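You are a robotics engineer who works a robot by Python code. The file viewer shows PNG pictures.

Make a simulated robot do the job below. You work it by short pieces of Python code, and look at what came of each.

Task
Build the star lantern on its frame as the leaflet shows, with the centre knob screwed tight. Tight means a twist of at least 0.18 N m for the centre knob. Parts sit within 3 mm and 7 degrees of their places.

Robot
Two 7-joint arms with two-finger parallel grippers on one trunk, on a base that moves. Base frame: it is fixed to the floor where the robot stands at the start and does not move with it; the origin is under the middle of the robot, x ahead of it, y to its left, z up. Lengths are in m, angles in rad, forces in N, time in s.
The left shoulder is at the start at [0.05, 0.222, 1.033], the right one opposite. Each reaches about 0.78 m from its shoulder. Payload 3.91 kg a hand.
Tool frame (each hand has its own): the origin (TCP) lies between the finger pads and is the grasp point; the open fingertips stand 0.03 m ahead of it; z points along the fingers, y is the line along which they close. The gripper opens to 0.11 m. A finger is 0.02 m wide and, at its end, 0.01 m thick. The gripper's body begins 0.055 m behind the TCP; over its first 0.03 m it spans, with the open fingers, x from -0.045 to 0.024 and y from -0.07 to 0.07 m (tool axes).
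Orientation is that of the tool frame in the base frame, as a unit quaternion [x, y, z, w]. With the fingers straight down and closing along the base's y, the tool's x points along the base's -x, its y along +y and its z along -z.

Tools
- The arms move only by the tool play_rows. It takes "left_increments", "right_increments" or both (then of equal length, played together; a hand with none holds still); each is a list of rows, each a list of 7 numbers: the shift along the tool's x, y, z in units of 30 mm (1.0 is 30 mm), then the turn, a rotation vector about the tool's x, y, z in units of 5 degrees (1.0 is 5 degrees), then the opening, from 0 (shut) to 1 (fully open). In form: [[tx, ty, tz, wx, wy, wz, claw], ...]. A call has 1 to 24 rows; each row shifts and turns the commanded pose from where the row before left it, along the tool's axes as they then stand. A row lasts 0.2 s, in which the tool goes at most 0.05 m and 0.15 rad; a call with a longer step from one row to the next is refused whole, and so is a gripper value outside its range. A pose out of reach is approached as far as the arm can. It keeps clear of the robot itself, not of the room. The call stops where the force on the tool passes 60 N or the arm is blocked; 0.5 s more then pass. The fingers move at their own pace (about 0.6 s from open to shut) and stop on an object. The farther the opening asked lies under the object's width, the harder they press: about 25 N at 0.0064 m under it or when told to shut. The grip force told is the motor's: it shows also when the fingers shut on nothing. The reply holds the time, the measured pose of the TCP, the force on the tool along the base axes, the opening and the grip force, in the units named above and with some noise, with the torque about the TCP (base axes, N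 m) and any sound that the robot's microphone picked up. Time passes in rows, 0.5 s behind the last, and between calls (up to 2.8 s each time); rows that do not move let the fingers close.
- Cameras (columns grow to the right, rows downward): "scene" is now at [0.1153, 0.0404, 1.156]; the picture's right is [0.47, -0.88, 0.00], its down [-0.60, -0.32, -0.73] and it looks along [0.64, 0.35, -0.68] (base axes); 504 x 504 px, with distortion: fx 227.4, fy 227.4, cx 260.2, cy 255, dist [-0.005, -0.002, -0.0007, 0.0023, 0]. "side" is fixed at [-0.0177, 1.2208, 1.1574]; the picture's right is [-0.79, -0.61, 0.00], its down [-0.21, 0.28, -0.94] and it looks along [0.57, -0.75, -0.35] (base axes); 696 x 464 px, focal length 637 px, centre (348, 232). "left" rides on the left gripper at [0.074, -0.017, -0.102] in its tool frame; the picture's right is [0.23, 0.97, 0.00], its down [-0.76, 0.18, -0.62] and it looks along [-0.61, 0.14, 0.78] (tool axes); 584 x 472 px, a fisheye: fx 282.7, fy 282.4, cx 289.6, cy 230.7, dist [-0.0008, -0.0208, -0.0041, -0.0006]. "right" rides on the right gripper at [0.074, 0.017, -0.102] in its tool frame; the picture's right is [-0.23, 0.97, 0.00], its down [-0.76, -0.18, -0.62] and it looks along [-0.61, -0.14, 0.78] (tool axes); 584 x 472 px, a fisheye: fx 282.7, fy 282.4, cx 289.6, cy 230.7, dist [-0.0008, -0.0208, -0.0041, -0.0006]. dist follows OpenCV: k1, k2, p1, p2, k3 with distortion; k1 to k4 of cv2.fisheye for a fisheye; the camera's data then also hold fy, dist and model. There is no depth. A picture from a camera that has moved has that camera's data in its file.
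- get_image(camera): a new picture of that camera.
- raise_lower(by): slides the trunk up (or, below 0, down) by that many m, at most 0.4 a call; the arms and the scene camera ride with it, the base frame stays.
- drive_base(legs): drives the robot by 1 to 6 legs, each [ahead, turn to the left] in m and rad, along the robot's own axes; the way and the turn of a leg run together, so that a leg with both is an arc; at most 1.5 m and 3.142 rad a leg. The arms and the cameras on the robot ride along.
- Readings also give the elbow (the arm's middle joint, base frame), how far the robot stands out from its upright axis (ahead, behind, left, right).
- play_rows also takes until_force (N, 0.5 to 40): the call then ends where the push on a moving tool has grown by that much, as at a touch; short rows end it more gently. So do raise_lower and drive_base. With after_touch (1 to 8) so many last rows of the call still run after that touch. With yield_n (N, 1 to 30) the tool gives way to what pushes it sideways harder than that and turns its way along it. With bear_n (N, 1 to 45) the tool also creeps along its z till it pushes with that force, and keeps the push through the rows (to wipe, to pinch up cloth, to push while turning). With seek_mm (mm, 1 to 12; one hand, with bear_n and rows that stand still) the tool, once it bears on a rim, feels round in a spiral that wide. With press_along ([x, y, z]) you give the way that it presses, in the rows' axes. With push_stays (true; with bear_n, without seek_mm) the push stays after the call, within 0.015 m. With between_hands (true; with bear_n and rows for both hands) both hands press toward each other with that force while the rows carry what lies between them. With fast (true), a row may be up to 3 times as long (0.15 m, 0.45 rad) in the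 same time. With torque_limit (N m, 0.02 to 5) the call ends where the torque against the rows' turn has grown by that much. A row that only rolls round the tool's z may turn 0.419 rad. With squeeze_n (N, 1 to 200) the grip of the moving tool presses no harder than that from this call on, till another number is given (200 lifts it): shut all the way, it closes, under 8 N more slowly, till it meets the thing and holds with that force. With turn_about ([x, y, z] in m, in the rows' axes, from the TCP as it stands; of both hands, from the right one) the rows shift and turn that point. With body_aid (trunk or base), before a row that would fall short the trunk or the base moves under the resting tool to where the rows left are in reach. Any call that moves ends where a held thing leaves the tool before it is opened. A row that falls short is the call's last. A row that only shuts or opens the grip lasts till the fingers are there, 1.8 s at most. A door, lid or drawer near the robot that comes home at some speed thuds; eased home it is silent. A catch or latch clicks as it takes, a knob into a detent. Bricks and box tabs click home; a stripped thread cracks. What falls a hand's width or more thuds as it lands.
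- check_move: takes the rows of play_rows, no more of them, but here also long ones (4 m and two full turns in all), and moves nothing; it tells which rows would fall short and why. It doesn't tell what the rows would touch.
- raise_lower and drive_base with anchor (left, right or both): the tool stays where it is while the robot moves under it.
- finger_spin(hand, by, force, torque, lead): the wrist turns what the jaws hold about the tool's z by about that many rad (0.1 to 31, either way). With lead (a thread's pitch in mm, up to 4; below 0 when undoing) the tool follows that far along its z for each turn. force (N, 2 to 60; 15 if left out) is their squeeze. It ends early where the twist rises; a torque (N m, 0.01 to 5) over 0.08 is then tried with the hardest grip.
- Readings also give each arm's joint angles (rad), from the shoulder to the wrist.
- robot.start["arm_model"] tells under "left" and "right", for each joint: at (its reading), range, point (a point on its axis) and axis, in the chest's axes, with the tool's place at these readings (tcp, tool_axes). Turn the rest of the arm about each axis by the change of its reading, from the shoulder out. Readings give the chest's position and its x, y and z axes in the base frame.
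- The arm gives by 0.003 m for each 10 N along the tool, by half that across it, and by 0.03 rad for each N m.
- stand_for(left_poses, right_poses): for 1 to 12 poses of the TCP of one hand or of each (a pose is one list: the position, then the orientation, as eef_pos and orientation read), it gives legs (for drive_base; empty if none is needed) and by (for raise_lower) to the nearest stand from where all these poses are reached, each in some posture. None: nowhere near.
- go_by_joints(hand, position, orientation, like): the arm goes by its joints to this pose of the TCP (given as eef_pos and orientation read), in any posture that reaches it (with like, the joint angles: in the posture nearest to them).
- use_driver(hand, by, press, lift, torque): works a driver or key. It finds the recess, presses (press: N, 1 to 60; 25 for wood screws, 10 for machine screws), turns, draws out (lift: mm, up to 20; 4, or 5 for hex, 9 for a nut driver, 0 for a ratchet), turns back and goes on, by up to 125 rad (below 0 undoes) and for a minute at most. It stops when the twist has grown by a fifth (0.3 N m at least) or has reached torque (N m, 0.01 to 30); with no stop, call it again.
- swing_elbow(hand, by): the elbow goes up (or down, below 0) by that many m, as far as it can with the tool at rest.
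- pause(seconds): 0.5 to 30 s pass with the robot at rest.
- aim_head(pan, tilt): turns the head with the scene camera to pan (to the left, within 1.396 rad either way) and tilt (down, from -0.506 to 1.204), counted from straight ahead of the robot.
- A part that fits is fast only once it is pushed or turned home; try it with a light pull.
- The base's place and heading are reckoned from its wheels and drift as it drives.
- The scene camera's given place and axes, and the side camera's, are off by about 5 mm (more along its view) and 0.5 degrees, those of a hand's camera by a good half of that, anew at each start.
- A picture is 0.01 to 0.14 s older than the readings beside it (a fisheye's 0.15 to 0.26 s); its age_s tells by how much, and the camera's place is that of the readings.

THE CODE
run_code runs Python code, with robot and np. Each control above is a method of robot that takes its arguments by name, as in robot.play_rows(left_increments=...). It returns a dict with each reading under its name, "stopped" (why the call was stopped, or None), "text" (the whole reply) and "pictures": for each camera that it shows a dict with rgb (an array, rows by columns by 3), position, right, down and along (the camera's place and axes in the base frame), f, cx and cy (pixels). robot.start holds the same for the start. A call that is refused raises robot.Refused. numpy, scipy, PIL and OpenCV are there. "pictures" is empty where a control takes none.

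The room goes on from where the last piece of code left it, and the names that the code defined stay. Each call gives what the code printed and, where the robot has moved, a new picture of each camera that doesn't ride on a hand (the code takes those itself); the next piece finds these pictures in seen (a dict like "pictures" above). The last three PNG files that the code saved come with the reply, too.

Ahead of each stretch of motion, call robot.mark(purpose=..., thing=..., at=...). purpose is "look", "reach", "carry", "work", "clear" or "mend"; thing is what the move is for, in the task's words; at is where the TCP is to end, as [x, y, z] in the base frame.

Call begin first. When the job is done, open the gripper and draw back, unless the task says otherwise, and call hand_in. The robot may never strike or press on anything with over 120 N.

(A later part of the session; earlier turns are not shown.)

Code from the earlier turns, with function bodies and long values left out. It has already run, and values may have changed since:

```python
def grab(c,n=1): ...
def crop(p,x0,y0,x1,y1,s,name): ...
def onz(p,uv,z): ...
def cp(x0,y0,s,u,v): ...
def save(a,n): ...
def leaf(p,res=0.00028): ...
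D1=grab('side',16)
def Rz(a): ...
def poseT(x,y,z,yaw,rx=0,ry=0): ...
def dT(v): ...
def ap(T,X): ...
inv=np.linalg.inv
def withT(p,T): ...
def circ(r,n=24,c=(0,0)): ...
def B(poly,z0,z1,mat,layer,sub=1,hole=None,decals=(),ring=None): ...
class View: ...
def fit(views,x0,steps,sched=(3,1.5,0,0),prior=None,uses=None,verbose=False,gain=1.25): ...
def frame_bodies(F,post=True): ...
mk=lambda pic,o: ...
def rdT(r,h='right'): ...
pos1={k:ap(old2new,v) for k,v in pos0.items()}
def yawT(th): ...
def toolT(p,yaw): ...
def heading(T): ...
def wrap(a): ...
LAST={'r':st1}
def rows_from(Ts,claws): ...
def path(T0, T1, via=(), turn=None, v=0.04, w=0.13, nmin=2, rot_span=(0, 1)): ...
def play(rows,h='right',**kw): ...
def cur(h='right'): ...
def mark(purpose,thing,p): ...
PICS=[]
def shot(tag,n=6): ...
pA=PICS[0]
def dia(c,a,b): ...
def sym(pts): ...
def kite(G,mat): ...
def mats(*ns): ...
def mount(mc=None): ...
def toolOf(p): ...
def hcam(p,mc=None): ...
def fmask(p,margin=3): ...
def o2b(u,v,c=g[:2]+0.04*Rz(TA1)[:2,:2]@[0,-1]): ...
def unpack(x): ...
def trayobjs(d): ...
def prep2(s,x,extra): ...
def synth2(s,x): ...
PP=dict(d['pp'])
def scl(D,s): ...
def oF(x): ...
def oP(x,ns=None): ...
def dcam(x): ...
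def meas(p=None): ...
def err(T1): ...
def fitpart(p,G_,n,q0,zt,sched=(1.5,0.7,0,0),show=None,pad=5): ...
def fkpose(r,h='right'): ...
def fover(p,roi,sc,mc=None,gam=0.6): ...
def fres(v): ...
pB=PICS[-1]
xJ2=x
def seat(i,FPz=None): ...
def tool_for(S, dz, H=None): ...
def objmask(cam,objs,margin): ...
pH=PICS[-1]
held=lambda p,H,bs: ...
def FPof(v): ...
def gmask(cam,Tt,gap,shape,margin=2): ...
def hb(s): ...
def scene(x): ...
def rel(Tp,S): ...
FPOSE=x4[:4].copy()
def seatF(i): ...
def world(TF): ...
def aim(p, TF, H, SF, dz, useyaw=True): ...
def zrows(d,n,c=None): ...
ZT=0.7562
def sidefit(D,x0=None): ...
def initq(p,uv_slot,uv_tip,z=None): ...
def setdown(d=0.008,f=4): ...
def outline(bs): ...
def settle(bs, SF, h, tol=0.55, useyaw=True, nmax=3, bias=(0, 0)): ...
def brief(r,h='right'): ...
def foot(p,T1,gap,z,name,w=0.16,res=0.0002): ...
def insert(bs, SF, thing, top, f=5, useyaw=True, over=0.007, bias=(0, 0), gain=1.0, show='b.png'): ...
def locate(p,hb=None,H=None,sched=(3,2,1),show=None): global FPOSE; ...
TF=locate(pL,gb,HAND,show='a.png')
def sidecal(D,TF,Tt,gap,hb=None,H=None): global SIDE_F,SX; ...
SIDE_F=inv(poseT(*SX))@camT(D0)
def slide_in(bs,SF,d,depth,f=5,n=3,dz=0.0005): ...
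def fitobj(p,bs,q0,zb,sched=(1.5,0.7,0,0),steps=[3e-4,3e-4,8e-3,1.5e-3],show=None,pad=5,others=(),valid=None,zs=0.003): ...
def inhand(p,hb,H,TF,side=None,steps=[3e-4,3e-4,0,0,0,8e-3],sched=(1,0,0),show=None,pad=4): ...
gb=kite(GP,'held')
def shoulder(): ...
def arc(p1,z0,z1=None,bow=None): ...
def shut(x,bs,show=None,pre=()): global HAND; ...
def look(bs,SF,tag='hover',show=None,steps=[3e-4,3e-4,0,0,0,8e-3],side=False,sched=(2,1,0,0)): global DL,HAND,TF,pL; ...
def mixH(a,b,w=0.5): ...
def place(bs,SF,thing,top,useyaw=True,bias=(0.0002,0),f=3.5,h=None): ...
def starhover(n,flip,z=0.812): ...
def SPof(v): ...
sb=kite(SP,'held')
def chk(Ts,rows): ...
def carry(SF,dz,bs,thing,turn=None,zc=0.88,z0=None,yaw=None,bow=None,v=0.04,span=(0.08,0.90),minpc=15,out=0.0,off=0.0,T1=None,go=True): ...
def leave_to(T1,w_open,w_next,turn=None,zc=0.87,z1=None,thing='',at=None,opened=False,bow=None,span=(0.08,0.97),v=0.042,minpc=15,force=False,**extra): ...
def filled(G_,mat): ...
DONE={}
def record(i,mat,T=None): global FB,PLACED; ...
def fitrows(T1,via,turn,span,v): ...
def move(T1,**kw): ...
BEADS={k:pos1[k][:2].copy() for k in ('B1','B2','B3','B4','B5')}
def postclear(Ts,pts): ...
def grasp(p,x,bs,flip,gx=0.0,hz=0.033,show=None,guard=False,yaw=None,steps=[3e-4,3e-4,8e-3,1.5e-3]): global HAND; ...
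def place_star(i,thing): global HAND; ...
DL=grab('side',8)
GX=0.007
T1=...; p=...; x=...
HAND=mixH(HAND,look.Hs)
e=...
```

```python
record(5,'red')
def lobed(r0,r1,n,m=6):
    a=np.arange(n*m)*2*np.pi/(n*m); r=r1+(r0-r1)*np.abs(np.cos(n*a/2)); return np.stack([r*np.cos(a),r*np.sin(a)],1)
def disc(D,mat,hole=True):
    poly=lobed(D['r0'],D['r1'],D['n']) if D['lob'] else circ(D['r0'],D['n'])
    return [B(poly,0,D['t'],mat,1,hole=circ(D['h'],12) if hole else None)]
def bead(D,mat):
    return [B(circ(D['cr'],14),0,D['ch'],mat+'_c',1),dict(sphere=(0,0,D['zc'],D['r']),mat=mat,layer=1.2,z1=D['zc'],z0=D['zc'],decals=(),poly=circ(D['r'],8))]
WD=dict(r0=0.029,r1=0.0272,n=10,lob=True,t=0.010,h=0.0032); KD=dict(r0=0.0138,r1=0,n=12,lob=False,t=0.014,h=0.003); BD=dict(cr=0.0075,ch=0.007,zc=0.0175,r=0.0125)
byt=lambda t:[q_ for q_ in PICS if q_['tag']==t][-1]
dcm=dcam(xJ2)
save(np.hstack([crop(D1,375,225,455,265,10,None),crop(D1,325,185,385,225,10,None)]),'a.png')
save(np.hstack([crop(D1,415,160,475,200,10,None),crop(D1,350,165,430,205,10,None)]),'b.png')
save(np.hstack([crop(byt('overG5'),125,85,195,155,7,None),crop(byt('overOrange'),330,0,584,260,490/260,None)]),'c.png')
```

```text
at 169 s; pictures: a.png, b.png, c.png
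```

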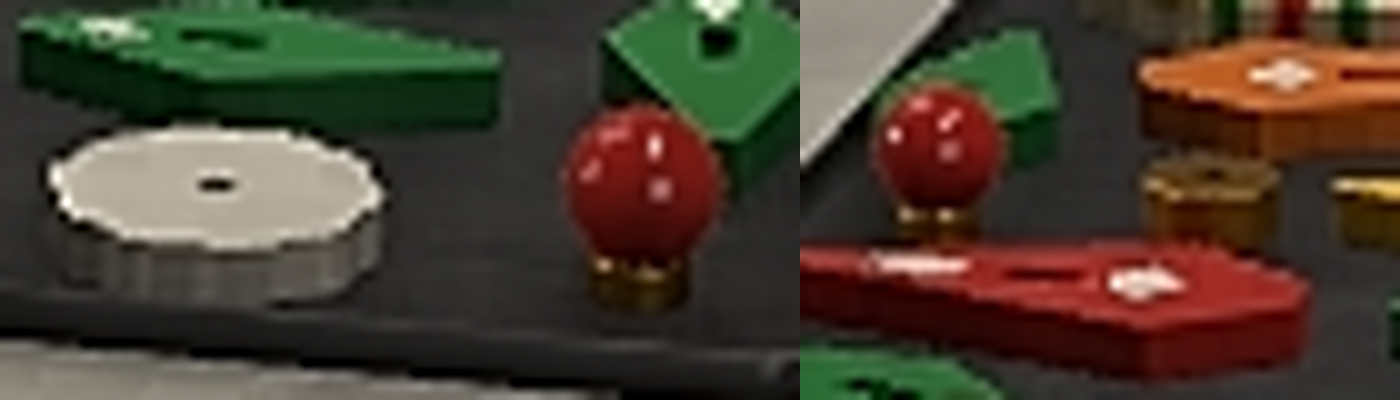

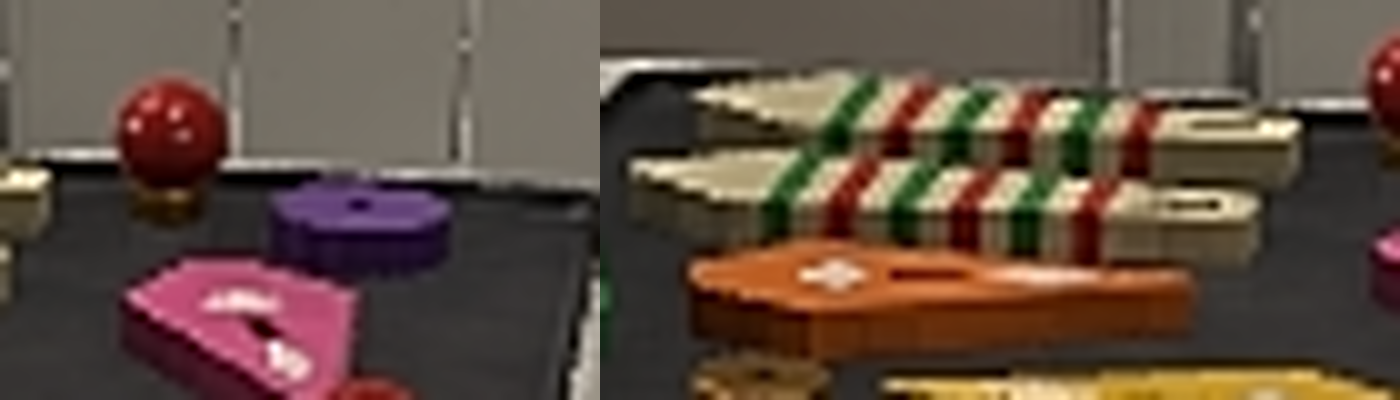

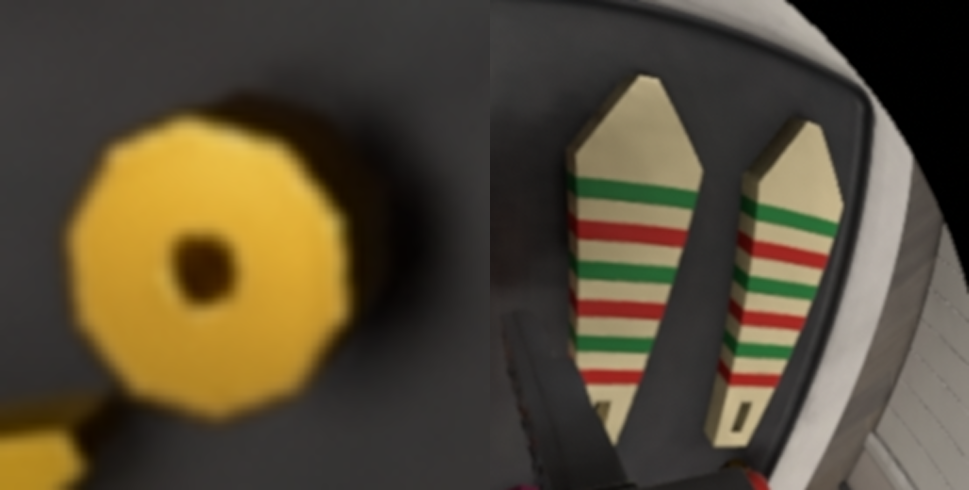

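```python
KD['n']=10
zA=fitobj(pA,gb,PP['G2'],0.744,sched=(1,0,0,0)); zA3=fitobj(pA,gb,PP['G4'],0.744,sched=(1,0,0,0)); zB=fitobj(pB,gb,PP['G2'],0.744,sched=(1,0,0,0))
pK=byt('overG5'); zK=fitobj(pK,gb,[0.7937,0.1641,1.9393],0.7434,sched=(1,0,0,0))
# side camera: shift in height so that the leaves' top agrees with floor+12 mm
zS=xJ2[6]-0.012
def shapefit(mk,D,ks,views,q0,yawstep=0.02,sched=(1.5,0.7,0,0,0),show=None):
    nv=len(views); vs=[]; us=[]; x0=[]; st=[]
    for i,(pic,cam,zb,sig,val,w) in enumerate(views):
        fn=(lambda i,cam,zb: lambda x:(cam,[(poseT(x[2*i],x[2*i+1],zb,x[2*nv]),mk({**D,**dict(zip(ks,x[2*nv+1:]))},'o'),0)]))(i,cam,zb)
        vs.append(View(pic,fn,sig,valid=val,pad=3,w=w)); us.append({2*i,2*i+1}|set(range(2*nv,2*nv+1+len(ks)))); x0+=list(q0[:2]); st+=[3e-4 if sig>0.6 else 6e-4]*2
    x=fit(vs,np.r_[x0,q0[2],[D[k] for k in ks]],st+[yawstep]+[3e-4]*len(ks),sched=sched,uses=us,gain=1.1)
    print(x[:2*nv+1],{k:round(float(v)*1000,2) for k,v in zip(ks,x[2*nv+1:])},fit.rms)
    ims=[v.show(x,3 if v.sig>0.6 else 6) for v in vs]; W=max(i.shape[1] for i in ims)
    if show: save(np.vstack([np.pad(i,((0,0),(0,W-i.shape[1]),(0,0))) for i in ims]),show)
    return {**D,**{k:float(v) for k,v in zip(ks,x[2*nv+1:])}},x
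a=onz(hcam(pB),cp(120,0,3.5,1011,499),zB[3]+0.01); b=onz(hcam(pB),cp(120,0,3.5,1010,328),zB[3]+0.01)
WD,xw=shapefit(disc,WD,['r0','r1','t','h'],[(pB,hcam(pB),zB[3],1.0,fmask(pB),1),(D1,dcm,zS,0.45,None,5)],np.r_[a[:2],np.arctan2(*(b-a)[1::-1])],show='a.png'); PP['white']=np.r_[xw[:2],xw[4]]
a=onz(hcam(pK),cp(125,85,7,203,268),zK[3]+0.014); b=onz(hcam(pK),cp(125,85,7,215,420),zK[3]+0.014)
pR=byt('overRed'); zR=0.7422
KD,xk=shapefit(disc,KD,['r0','t','h'],[(pK,hcam(pK),zK[3],1.0,fmask(pK),1),(DL,dcm,zS,0.45,None,5)],np.r_[a[:2],np.arctan2(*(b-a)[1::-1])],show='b.png'); PP['knob']=np.r_[xk[:2],xk[4]]
a=onz(hcam(pB),cp(120,0,3.5,1015,45),zB[3]+0.0175)
BD,xb=shapefit(bead,BD,['cr','ch','zc','r'],[(pA,hcam(pA),zA3[3],1.0,fmask(pA),1),(DL,dcm,zS,0.45,None,5)],np.r_[a[:2],0],yawstep=0,show='c.png'); BEADS['B1']=xb[:2].copy()
```

```text
part [0.5832 0.28   0.3828 0.7424] [4.4]
   part [ 0.5084  0.2282 -1.0754  0.7412] [5.8]
   part [0.5838 0.2797 0.3833 0.7442] [5.5]
   part [0.7938 0.1632 1.939  0.7415] [5.8]
[ 0.5469  0.3423  0.5451  0.3428 -2.7359] {'r0': 29.35, 'r1': 27.38, 't': 11.02, 'h': 3.17} [6.0, 31.4]
[ 0.7106  0.1886  0.7145  0.1889 -1.5146] {'r0': 14.49, 't': 14.43, 'h': 3.44} [15.0, 17.6]
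[0.475  0.3199 0.4745 0.3203 0.    ] {'cr': 8.68, 'ch': 9.5, 'zc': 21.35, 'r': 12.38} [19.4, 30.0]
at 169 s; pictures: a.png, b.png, c.png
```

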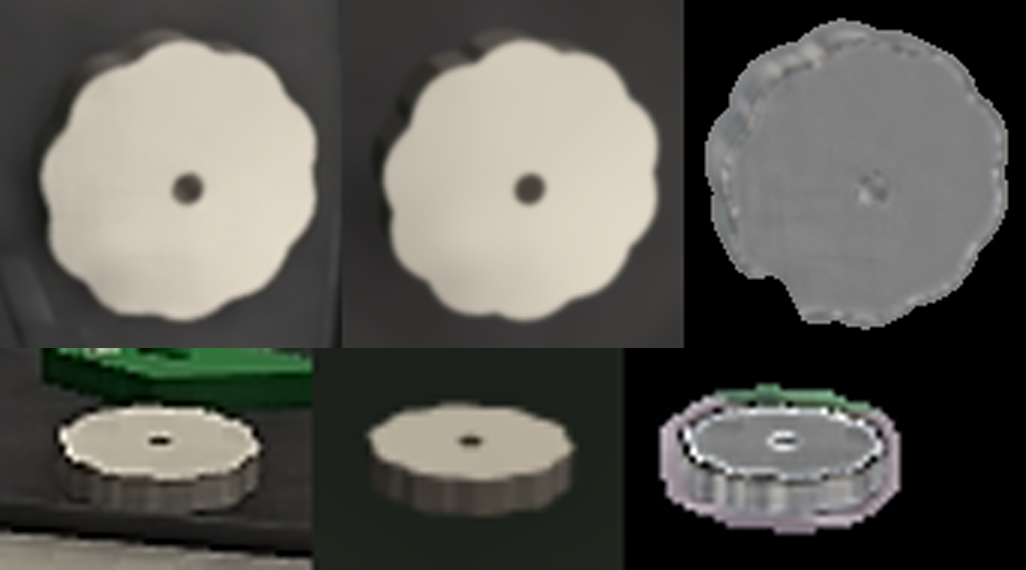

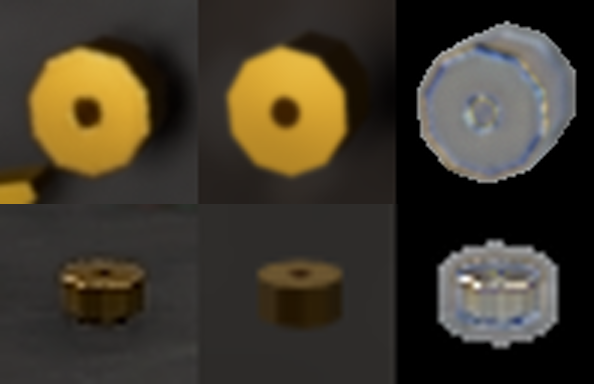

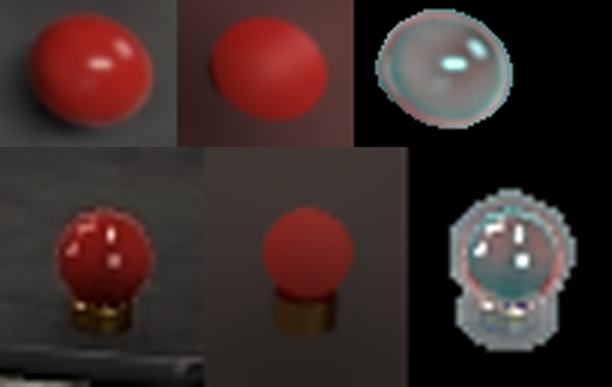

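```python
WD['t']=0.010; KD['t']=0.014; KD['r0']=0.0143
Dq=grab('side',16); lf=leaf(Dq,0.00007)
a=lf[2300:2750,600:1100]; b=lf[850:1300,4850:5350]; c=lf[3400:3850,4020:4520]
save(np.hstack([a,b,c]),'a.png')
hp=[q_ for q_ in PICS if q_['tag'] in('hover','low','seated','in','hoverG2')]
pk_=[q_ for q_ in hp if abs(np.rad2deg(heading(toolOf(q_)))+33)<2][0]
save(np.hstack([crop(pk_,5,10,115,120,6,None),crop(pH,465,200,575,310,6,None)]),'b.png')
```

```text
at 169 s; pictures: a.png, b.png
```

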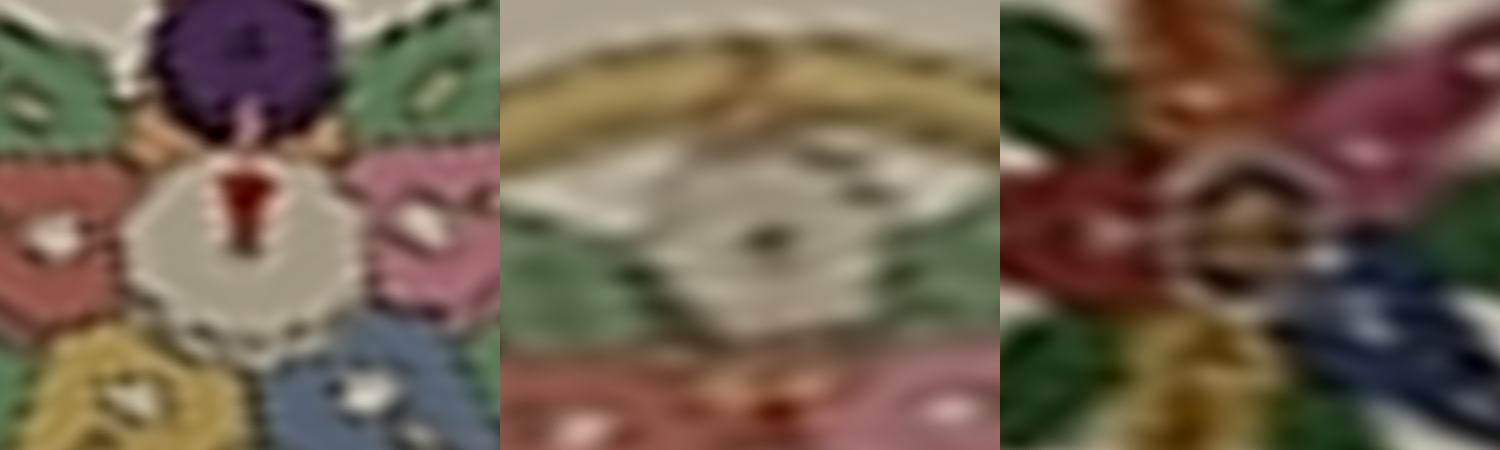

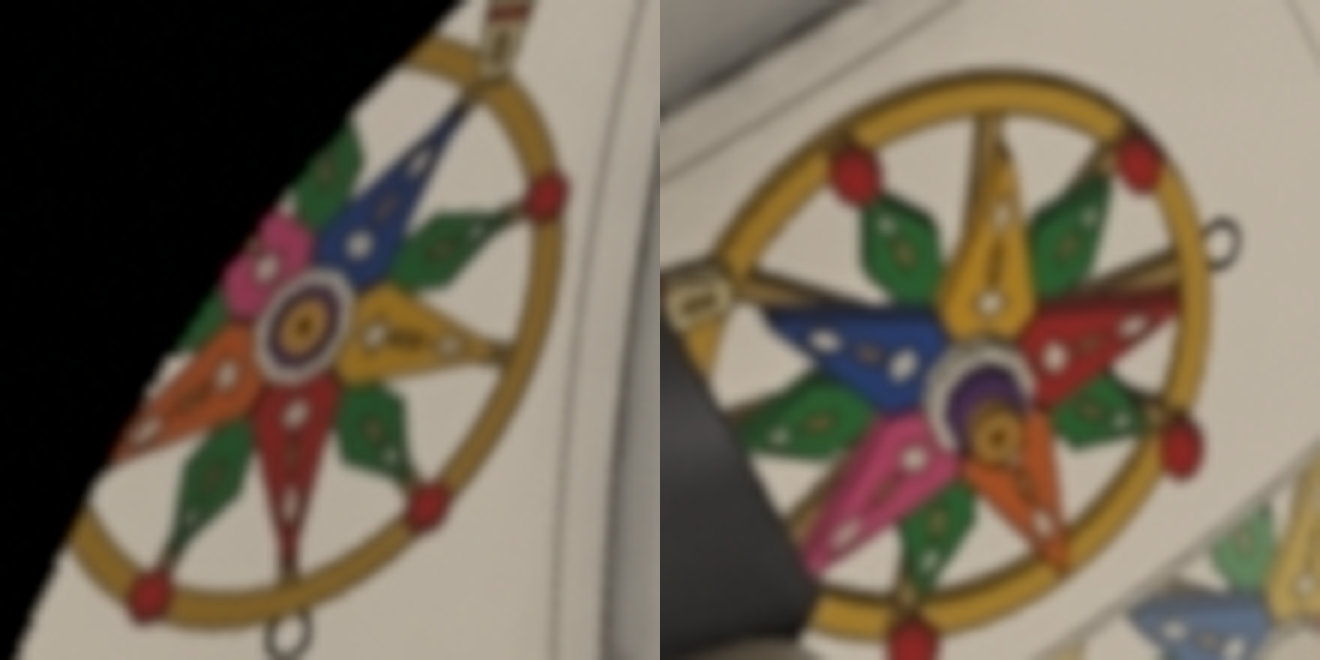

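```python
wb=disc(WD,'held'); q=PP['white']; a36=np.pi/5
def nearest(a,step,ref): return a+step*np.round((ref-a)/step)
yw=nearest(q[2]+np.pi/2,a36,np.deg2rad(110)); print(np.rad2deg(yw))
T1=toolT([q[0],q[1],0.816],yw)
if leave_to(T1,0.045,0.072,thing='white rosette',at=[q[0],q[1],0.778],zc=0.91,z1=0.87,v=0.042):
    p=shot('overWhite'); x=fitobj(p,wb,q,ZT-0.012,sched=(4,2,1,0,0),steps=[3e-4,3e-4,0.02,1.5e-3])
    save(foot(p,toolT([x[0],x[1],0],nearest(x[2]+np.pi/2,a36,yw)),0.072,x[3]+0.010,None,w=0.18,res=0.0004),'a.png')
```

```text
113.24579336113507
   rows 17 0.13 {} post clearance 59.1 
t 169.6 p [0.4429 0.7776 0.7951] yaw 110.4 F [0.1, 0.3, -0.2] M [0.0, -0.01, 0.01] gap 0.0449 gf 0.0 stop 
t 173.3 p [0.5463 0.3439 0.8128] yaw 113.3 F [0.0, 0.0, -0.3] M [0.02, 0.0, 0.04] gap 0.0721 gf 0.0 stop 
   q [1.306, 1.796, -1.461, 2.346, -1.63, 1.424, -0.478]
   part [ 0.5441  0.3394 -2.7293  0.7435] [9.5]
at 173 s; pictures: scene, side, a.png
```

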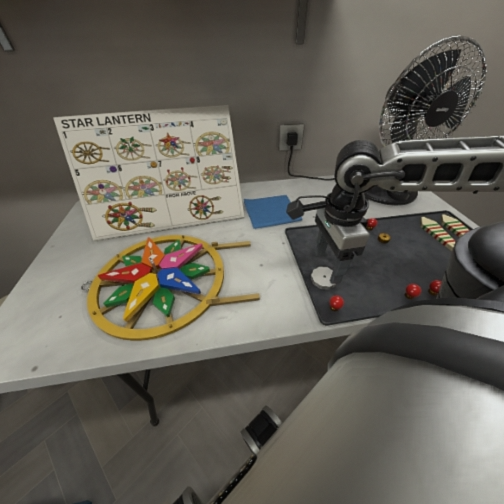

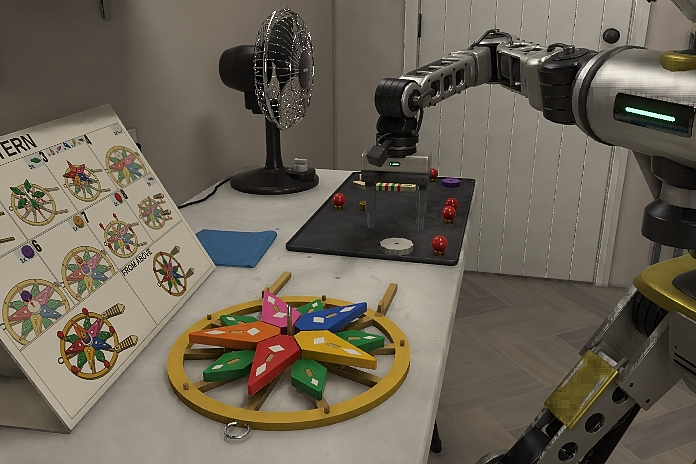

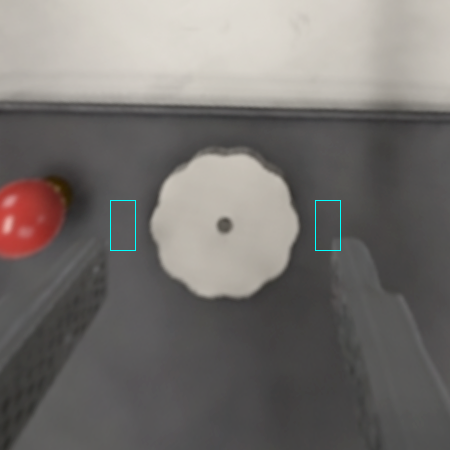

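```python
RS=[3e-4,3e-4,0.02,1.5e-3]
def centre_seat(z,ref):
    # seat on the post, scallops along the spokes, for the turn nearest to tool heading ref
    Tp=toolT([0,0,0],ref)@HAND; return poseT(0,0,z,nearest(0,a36,wrap(heading(Tp)-FPOSE[3])))
if grasp(p,x,wb,False,hz=0.0335,yaw=nearest(x[2]+np.pi/2,a36,yw),steps=RS,show='a.png') and abs(LAST['r']['right_finger_gap']-0.057)<0.003:
    SW=centre_seat(0.024,np.deg2rad(55))
    if carry(SW,0.045,wb,'white rosette',zc=0.91,z0=0.89,span=(0.09,0.85)):
        look(wb,SW,show='b.png',side=True,steps=[3e-4,3e-4,0,0,0,0.02])
```

```text
t 175.6 p [0.5436 0.3419 0.7759] yaw 113.8 F [0.0, 0.7, -0.3] M [0.04, -0.02, 0.02] gap 0.0551 gf 25.1 stop 
   part [ 0.544   0.3386 -2.7317  0.7431] [5.1]
   in hand [-0.9  -0.53 32.62] -89.83
   nearest bead on the tray 18.4
   rows 17 0.13 {} post clearance 29.0 
t 179.1 p [0.4699 0.7123 0.853 ] yaw 57.0 F [-0.4, 0.4, -1.2] M [-0.01, 0.03, -0.03] gap 0.0551 gf 25.4 stop 
   q [1.484, 0.421, -1.407, 1.391, -1.674, 1.684, 0.906]
   frame [ 0.4674  0.7076  0.7491 -1.208  -0.0016  0.0021] [10.6] 1
   in hand change [-0.01 -0.1   0.  ] [ 0.    0.   -0.02] [9.2]
   off seat [-0.32 -2.79 48.29] [0.11 0.33 0.01]
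   side: frame at [ 0.4533  0.7215  0.7535 -1.1853] [22.1]
   in hand change [ 0.02  0.09 -0.16] [0.   0.   0.24] [9.3, 28.9]
   with side [-0.3  -2.7  48.13] [0.11 0.33 0.25]
at 179 s; pictures: scene, side, a.png, b.png
```

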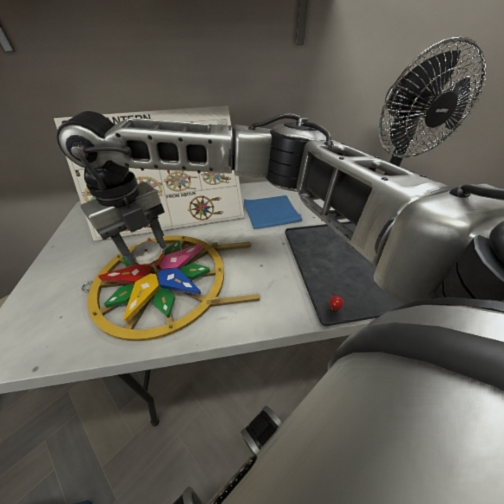

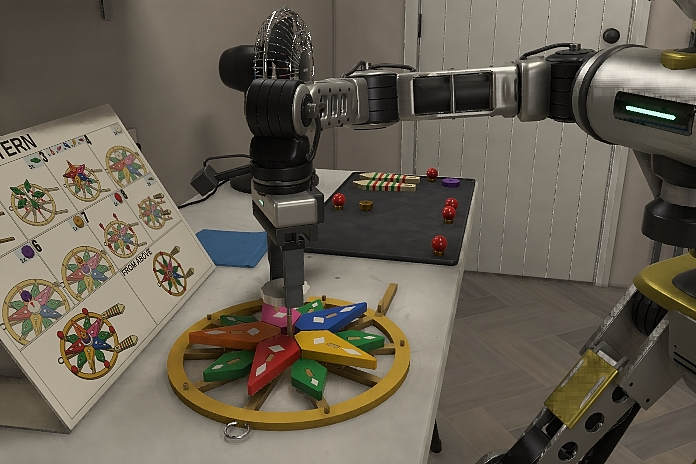

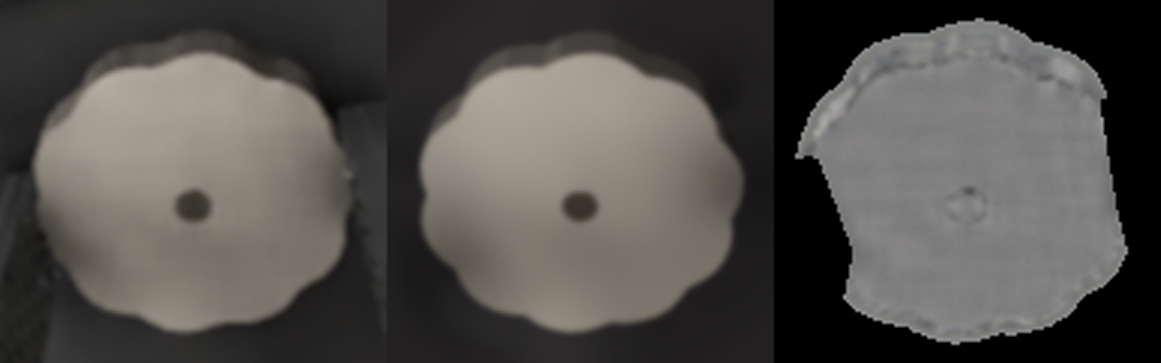

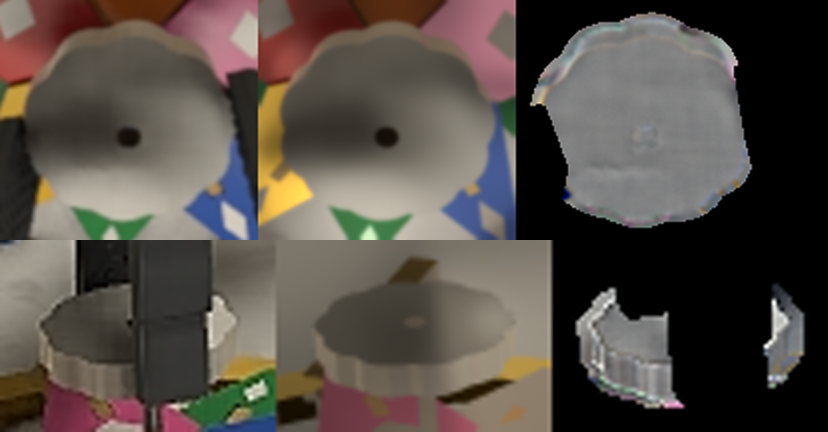

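```python
move(aim(pL,TF,HAND,SW,0.0385),pk=dict(v=0.005),hold=1); e,a=look(wb,SW,'low',side=True,steps=[3e-4,3e-4,0,0,0,0.02])
HAND=mixH(HAND,look.Hs)
if np.abs(e[:2]).max()<2.8: e,a=insert(wb,SW,'white rosette',0.0355,f=3.5,useyaw=False)
```

```text
t 180.2 p [0.4672 0.7085 0.8452] yaw 57.0 F [0.3, -0.1, 0.4] M [0.0, 0.03, -0.02] gap 0.0551 gf 25.0 stop 
   frame [ 0.467   0.7076  0.7495 -1.2104  0.0003  0.0009] [10.3] 0
   in hand change [-0.01  0.01  0.  ] [ 0.    0.   -0.45] [10.6]
   off seat [-1.08  1.33 39.61] [ 0.1   0.32 -0.43]
   side: frame at [ 0.4533  0.7215  0.7535 -1.1853] [22.1]
   in hand change [-0.01  0.01 -0.06] [0.   0.   0.14] [9.9, 27.2]
   with side [-1.1   1.34 39.55] [ 0.1   0.32 -0.29]
t 183.4 p [0.467  0.7093 0.8077] yaw 57.0 F [0.0, 0.1, 1.7] M [0.02, 0.0, -0.03] gap 0.0551 gf 25.0 stop stopped in row 14 (right hand): the force on the tool changed by as much as was asked; the comm
   frame [ 0.4671  0.7091  0.7505 -1.2112  0.001   0.0006] [9.2] 0
   in hand change [-0.    0.03  0.  ] [0.   0.   0.78] [10.3]
   off seat [0.35 0.67 0.77] [0.04 0.29 0.34]
at 183 s; pictures: scene, side, b.png
```

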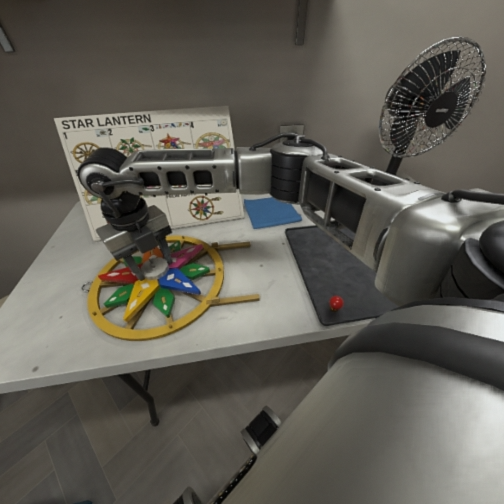

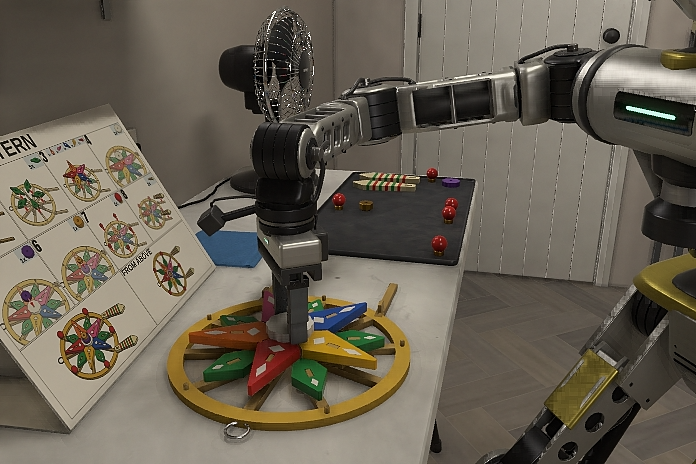

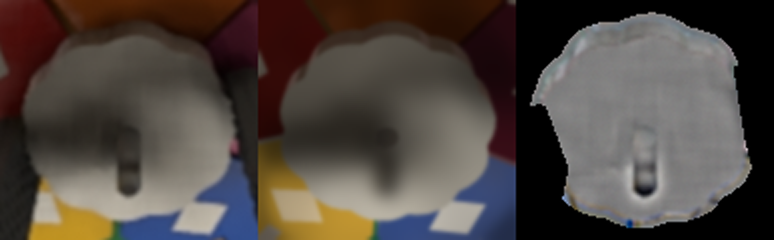

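```python
DONE['w']=(SW,disc(WD,'white',hole=False),3); PLACED=list(DONE.values())
dlt=np.array([0.6258,0.025])-pos1['pink'][:2]; q=np.r_[pos1['purple'][:2]+dlt,0]; print(q)
for k in ('B2','B3','B5'): BEADS[k]=pos1[k][:2]+dlt*(1 if k=='B5' else 0.5)
T1=toolT([q[0],q[1],0.822],np.deg2rad(-10))
if leave_to(T1,0.066,0.054,thing='purple disc',at=[q[0],q[1],0.778],zc=0.91,z1=0.89,v=0.045):
    p=shot('overPurple'); crop(p,120,0,470,280,3.5,'a.png')
```

```text
[ 0.6542 -0.079   0.    ]
   rows 24 0.13 {} post clearance 0.1
at 183 s; pictures: scene, side
```

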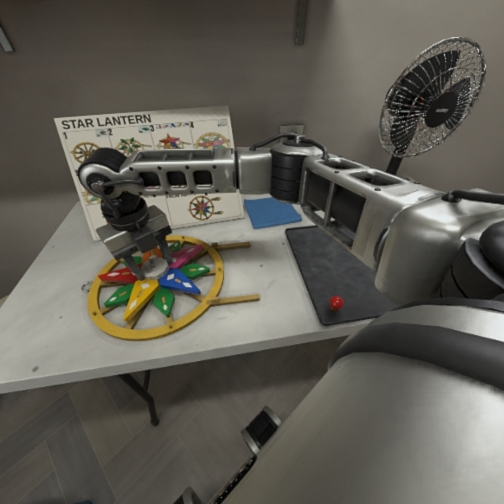

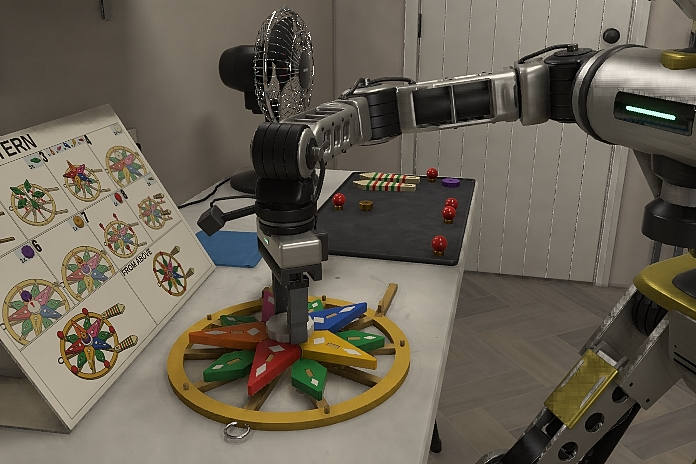

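```python
_pc=postclear
def postclear(Ts,pts): return _pc(Ts,np.array([[0,0.033,0.03]]) if len(pts)==1 else pts)
if leave_to(T1,0.066,0.054,thing='purple disc',at=[q[0],q[1],0.778],zc=0.92,z1=0.89,v=0.046):
    p=shot('overPurple'); crop(p,120,0,470,280,3.5,'a.png')
```

```text
rows 24 0.13 {} post clearance 26.0 
t 184.0 p [0.4669 0.7093 0.8076] yaw 57.0 F [0.1, -0.6, -1.0] M [-0.02, -0.04, -0.02] gap 0.0661 gf 0.2 stop 
t 189.0 p [ 0.6543 -0.0774  0.8196] yaw -9.8 F [-0.1, 0.2, 0.2] M [0.01, -0.03, 0.0] gap 0.054 gf 0.0 stop 
   q [1.59, 2.313, -1.646, 1.232, -1.566, 1.51, 0.03]
at 189 s; pictures: scene, side, a.png
```

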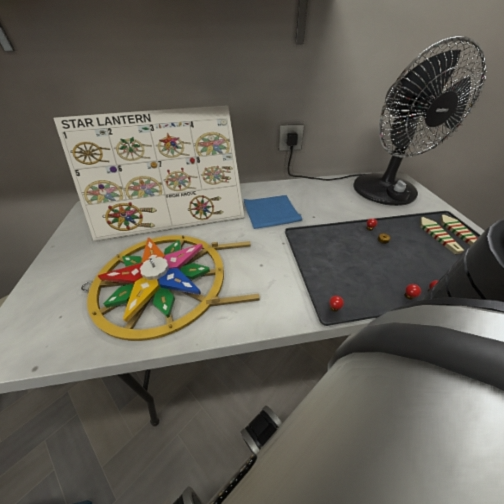

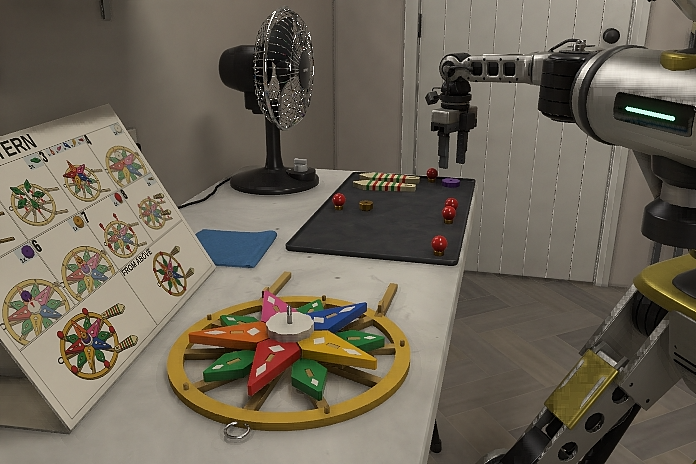

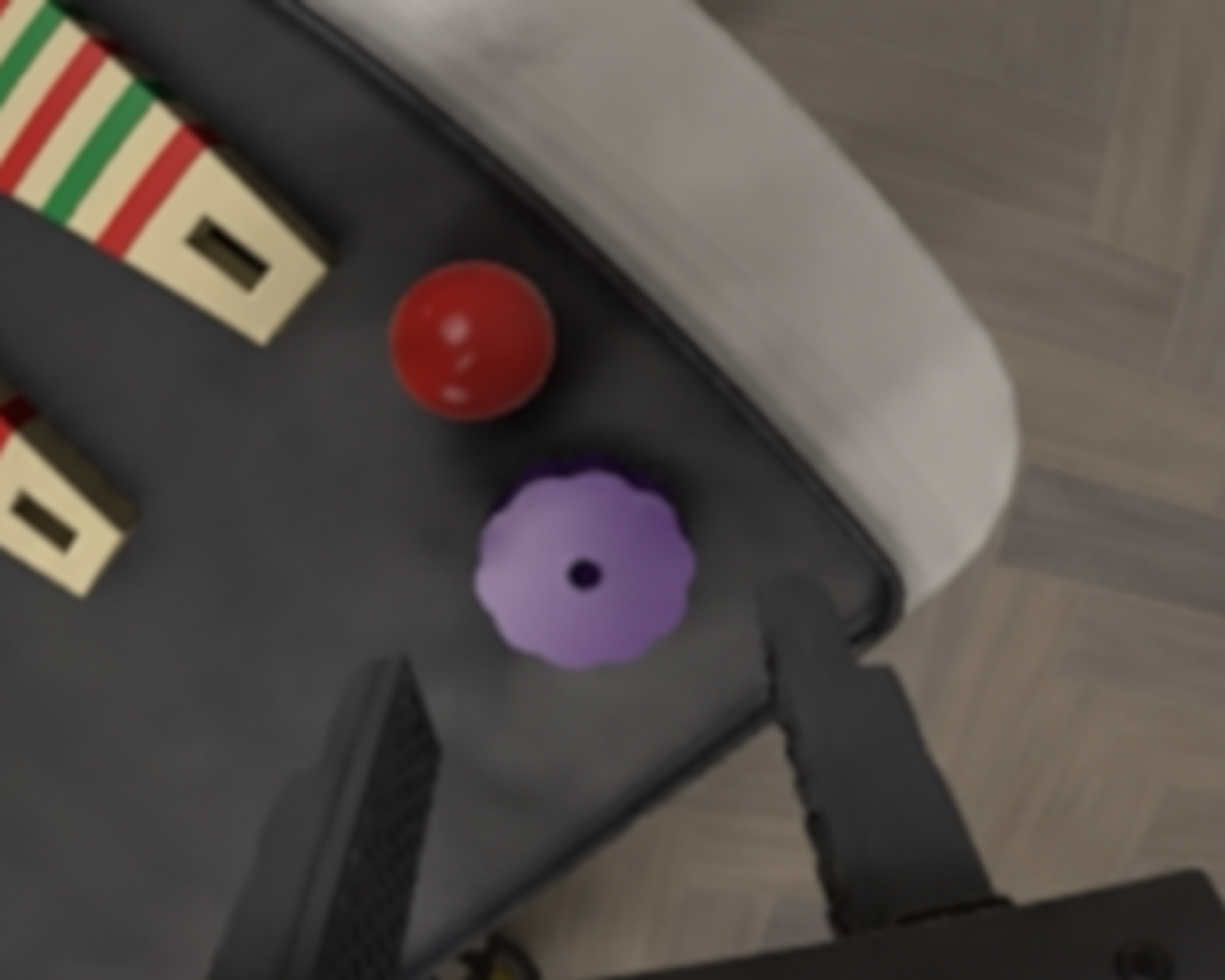

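```python
UD=dict(r0=0.020,r1=0.0188,n=10,lob=True,t=0.010,h=0.0032); zf=0.7428
a=onz(hcam(p),cp(120,0,3.5,585,574),zf+0.01); b=onz(hcam(p),cp(120,0,3.5,697,565),zf+0.01)
UD,xu=shapefit(disc,UD,['r0','r1','h'],[(p,hcam(p),zf,1.0,fmask(p),1)],np.r_[a[:2],np.arctan2(*(b-a)[1::-1])],show='a.png')
ub=disc(UD,'held'); x=np.r_[xu[:3],zf]; yw=nearest(x[2]+np.pi/2,a36,np.deg2rad(-10)); print(np.rad2deg(yw))
BEADS['B5']=onz(hcam(p),cp(120,0,3.5,472,340),zf+0.021)[:2]
save(foot(p,toolT([x[0],x[1],0],yw),0.054,zf+0.008,None,w=0.18,res=0.0004),'c.png')
```

```text
[ 0.6532 -0.0762 -1.8146] {'r0': 21.3, 'r1': 19.87, 'h': 3.2} [6.5]
-13.97000162115294
at 189 s; pictures: a.png, c.png
```

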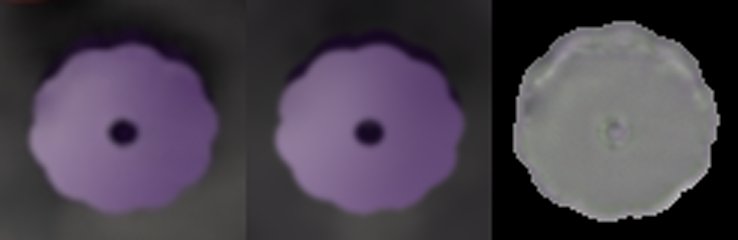

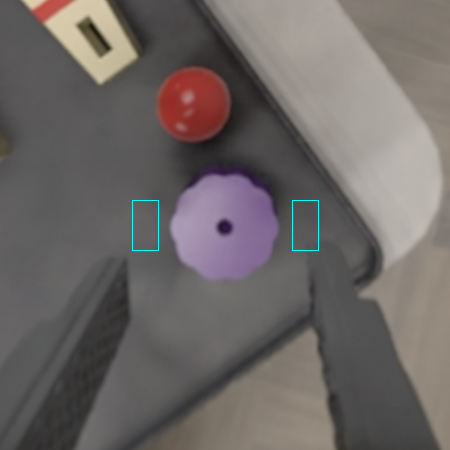

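```python
if grasp(p,x+[-0.0005,0.001,0,0],ub,False,hz=0.0338,yaw=yw,steps=RS,guard=True,show='a.png') and abs(LAST['r']['right_finger_gap']-0.040)<0.003:
    SU=centre_seat(0.034,np.deg2rad(50))
    if carry(SU,0.035,ub,'purple disc',zc=0.91,z0=0.90,span=(0.09,0.85),v=0.044):
        look(ub,SU,show='b.png',side=True,steps=[3e-4,3e-4,0,0,0,0.02])
```

```text
t 191.4 p [ 0.6541 -0.0731  0.7745] yaw -13.7 F [-0.2, 0.5, -0.6] M [-0.03, 0.01, 0.02] gap 0.054 gf 0.1 stop 
t 192.0 p [ 0.6541 -0.0731  0.7745] yaw -13.7 F [-0.1, -0.9, 0.3] M [-0.01, -0.03, 0.0] gap 0.0398 gf 24.7 stop 
   part [ 0.6535 -0.0731 -1.8002  0.7447] [4.3]
   in hand [ 0.41 -0.56 31.23] 89.43
   nearest bead on the tray 17.8
   rows 24 0.18 {} post clearance 22.2 
t 196.9 p [0.4685 0.7075 0.8491] yaw 55.9 F [-0.4, -0.5, -0.3] M [-0.03, 0.01, -0.02] gap 0.0398 gf 24.3 stop 
   q [1.464, 0.438, -1.384, 1.422, -1.682, 1.693, 0.93]
   frame [ 0.4664  0.7099  0.7496 -1.2108 -0.001   0.0025] [10.6] 1
   in hand change [-0.13  0.26  0.  ] [ 0.    0.   -0.43] [8.1]
   off seat [ 1.51 -1.49 35.72] [-0.01  0.25 -0.4 ]
   side: frame at [ 0.4532  0.7217  0.7535 -1.1854] [22.8]
   in hand change [-0.   -0.15 -0.25] [0. 0. 0.] [8.1, 23.1]
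   with side [ 1.51 -1.64 35.47] [-0.01  0.25 -0.4 ]
at 197 s; pictures: scene, side, a.png, b.png
```

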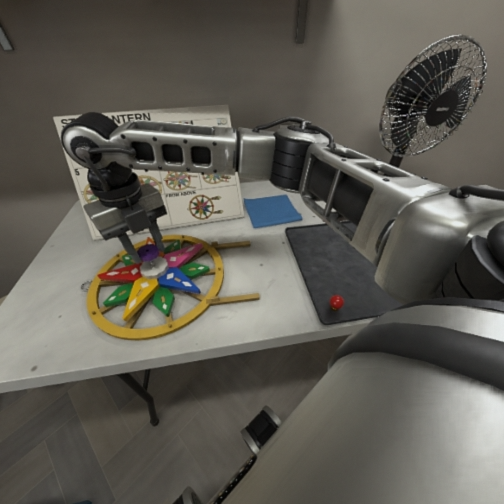

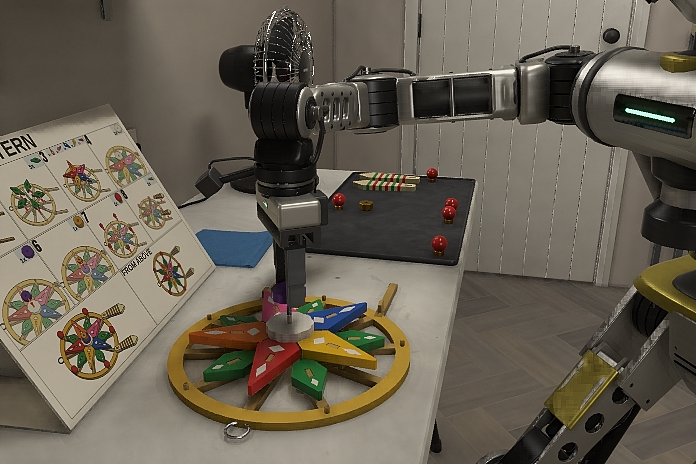

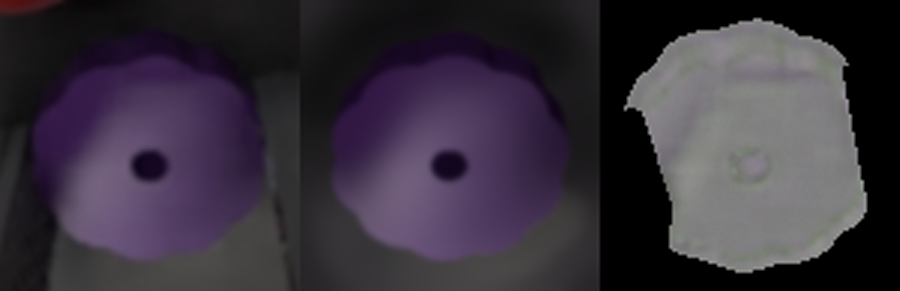

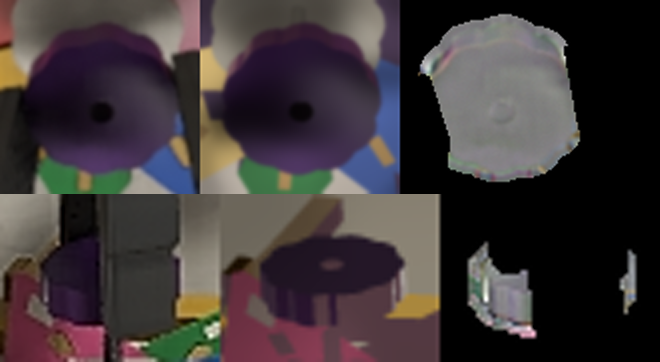

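```python
def depth_by_side(p,D,mk,H,TF,show=None):
    # slide the held part along the hand camera's ray, scaling it alike; only the side picture decides
    cam=hcam(p); Tt=toolOf(p); hb=mk(1.0); top=max(b['z1'] for b in hb); d=np.array([0,0,top])-ap(inv(Tt@H),cam['position']); L=d[2]; d=d/d[2]
    dc=withT(D,TF@SIDE_F); fo=set(b['mat'] for b in hb)|set(m for b in hb for _,m in b['decals'])
    Hx=lambda z: H@dT(np.r_[d*z,0,0,0])
    v=View(D,lambda x:(dc,world(TF)+[(Tt@Hx(x[0]),mk(1+x[0]/L),10)]),0.45,valid=gmask(dc,Tt,p['rd']['right_finger_gap'],(464,696),1),focus=fo,pad=3)
    x=fit([v],[0.0],[5e-4],sched=(0.7,0,0,0),gain=1.1)
    if show: save(v.show(x,7),show)
    print('   depth by side',round(x[0]*1000,2),'scale',round(1+x[0]/L,4),fit.rms); return Hx(x[0]),1+x[0]/L
mkU=lambda s: disc({**UD,'r0':UD['r0']*s,'r1':UD['r1']*s},'held')
Hs,s_=depth_by_side(pL,DL,mkU,HAND,TF); print(rel(toolOf(pL)@Hs,TF@SU))
HAND=mixH(HAND,Hs,0.6); ub=mkU(1+(s_-1)*0.6)
move(aim(pL,TF,HAND,SU,0.028),pk=dict(v=0.005),hold=1); e,a=look(ub,SU,'low',side=True,steps=[3e-4,3e-4,0,0,0,0.02])
Hs,s2=depth_by_side(pL,DL,lambda s:mkU(s*(1+(s_-1)*0.6)),HAND,TF,show='a.png'); print(rel(toolOf(pL)@Hs,TF@SU))
```

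```text
depth by side -0.19 scale 1.0015 [23.2]
(array([ 1.48, -1.61, 35.53]), array([-0.01,  0.25, -0.4 ]))
t 198.1 p [0.4681 0.7091 0.8415] yaw 56.6 F [0.3, 1.2, 0.1] M [0.0, 0.0, 0.0] gap 0.0398 gf 24.7 stop 
   frame [ 0.4673  0.7086  0.7495 -1.2015 -0.0019  0.0014] [10.3] 1
   in hand change [-0.03  0.02  0.  ] [ 0.    0.   -0.36] [7.1]
   off seat [ 0.17  0.73 29.08] [-0.02  0.2  -0.79]
   side: frame at [ 0.4532  0.7217  0.7535 -1.1855] [22.7]
   in hand change [ 0.01 -0.28 -0.36] [0.   0.   0.38] [6.8, 18.3]
   with side [ 0.17  0.45 28.72] [-0.02  0.2  -0.41]
   depth by side -0.45 scale 1.0036 [18.2]
(array([ 0.1 ,  0.45, 28.63]), array([-0.02,  0.2 , -0.79]))
at 198 s; pictures: scene, side, a.png
```

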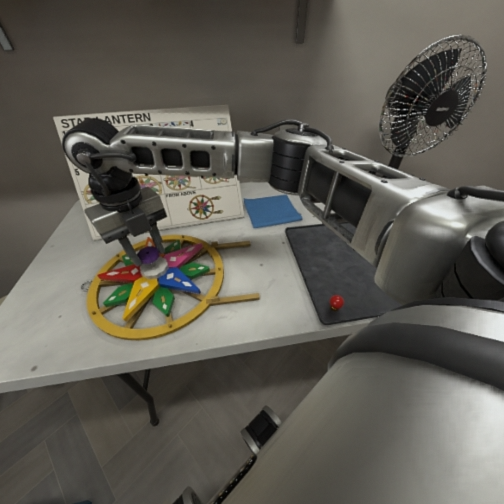

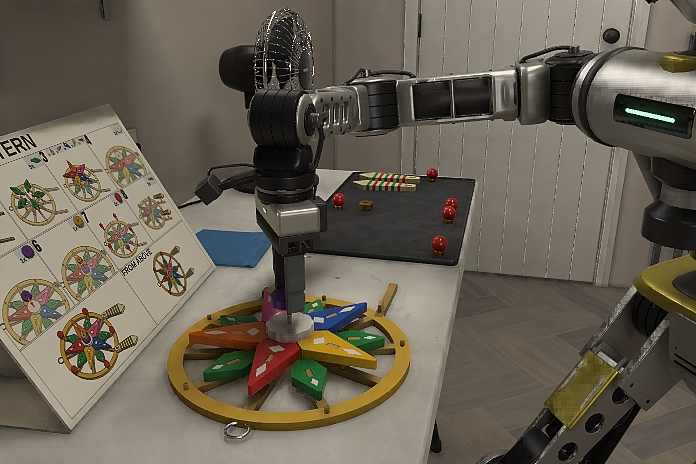

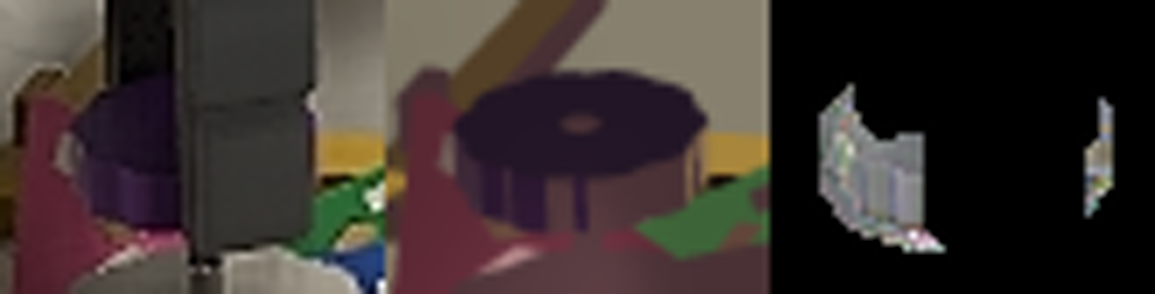

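```python
HAND=mixH(HAND,Hs,0.7)
e,a=insert(ub,SU,'purple disc',0.0255,f=3.5,useyaw=False)
```

```text
t 200.3 p [0.4684 0.7078 0.8272] yaw 56.6 F [-0.5, 0.4, 0.7] M [0.01, 0.0, -0.01] gap 0.0398 gf 24.9 stop stopped in row 9 (right hand): the force on the tool changed by as much as was asked; the comma
   frame [ 0.4677  0.7079  0.7505 -1.2094 -0.0006  0.0011] [9.8] 0
   in hand change [0.09 0.1  0.  ] [0.   0.   0.62] [7.0]
   off seat [ 0.47 -0.66 12.41] [-0.07  0.28  0.33]
at 200 s; pictures: scene, side, b.png
```

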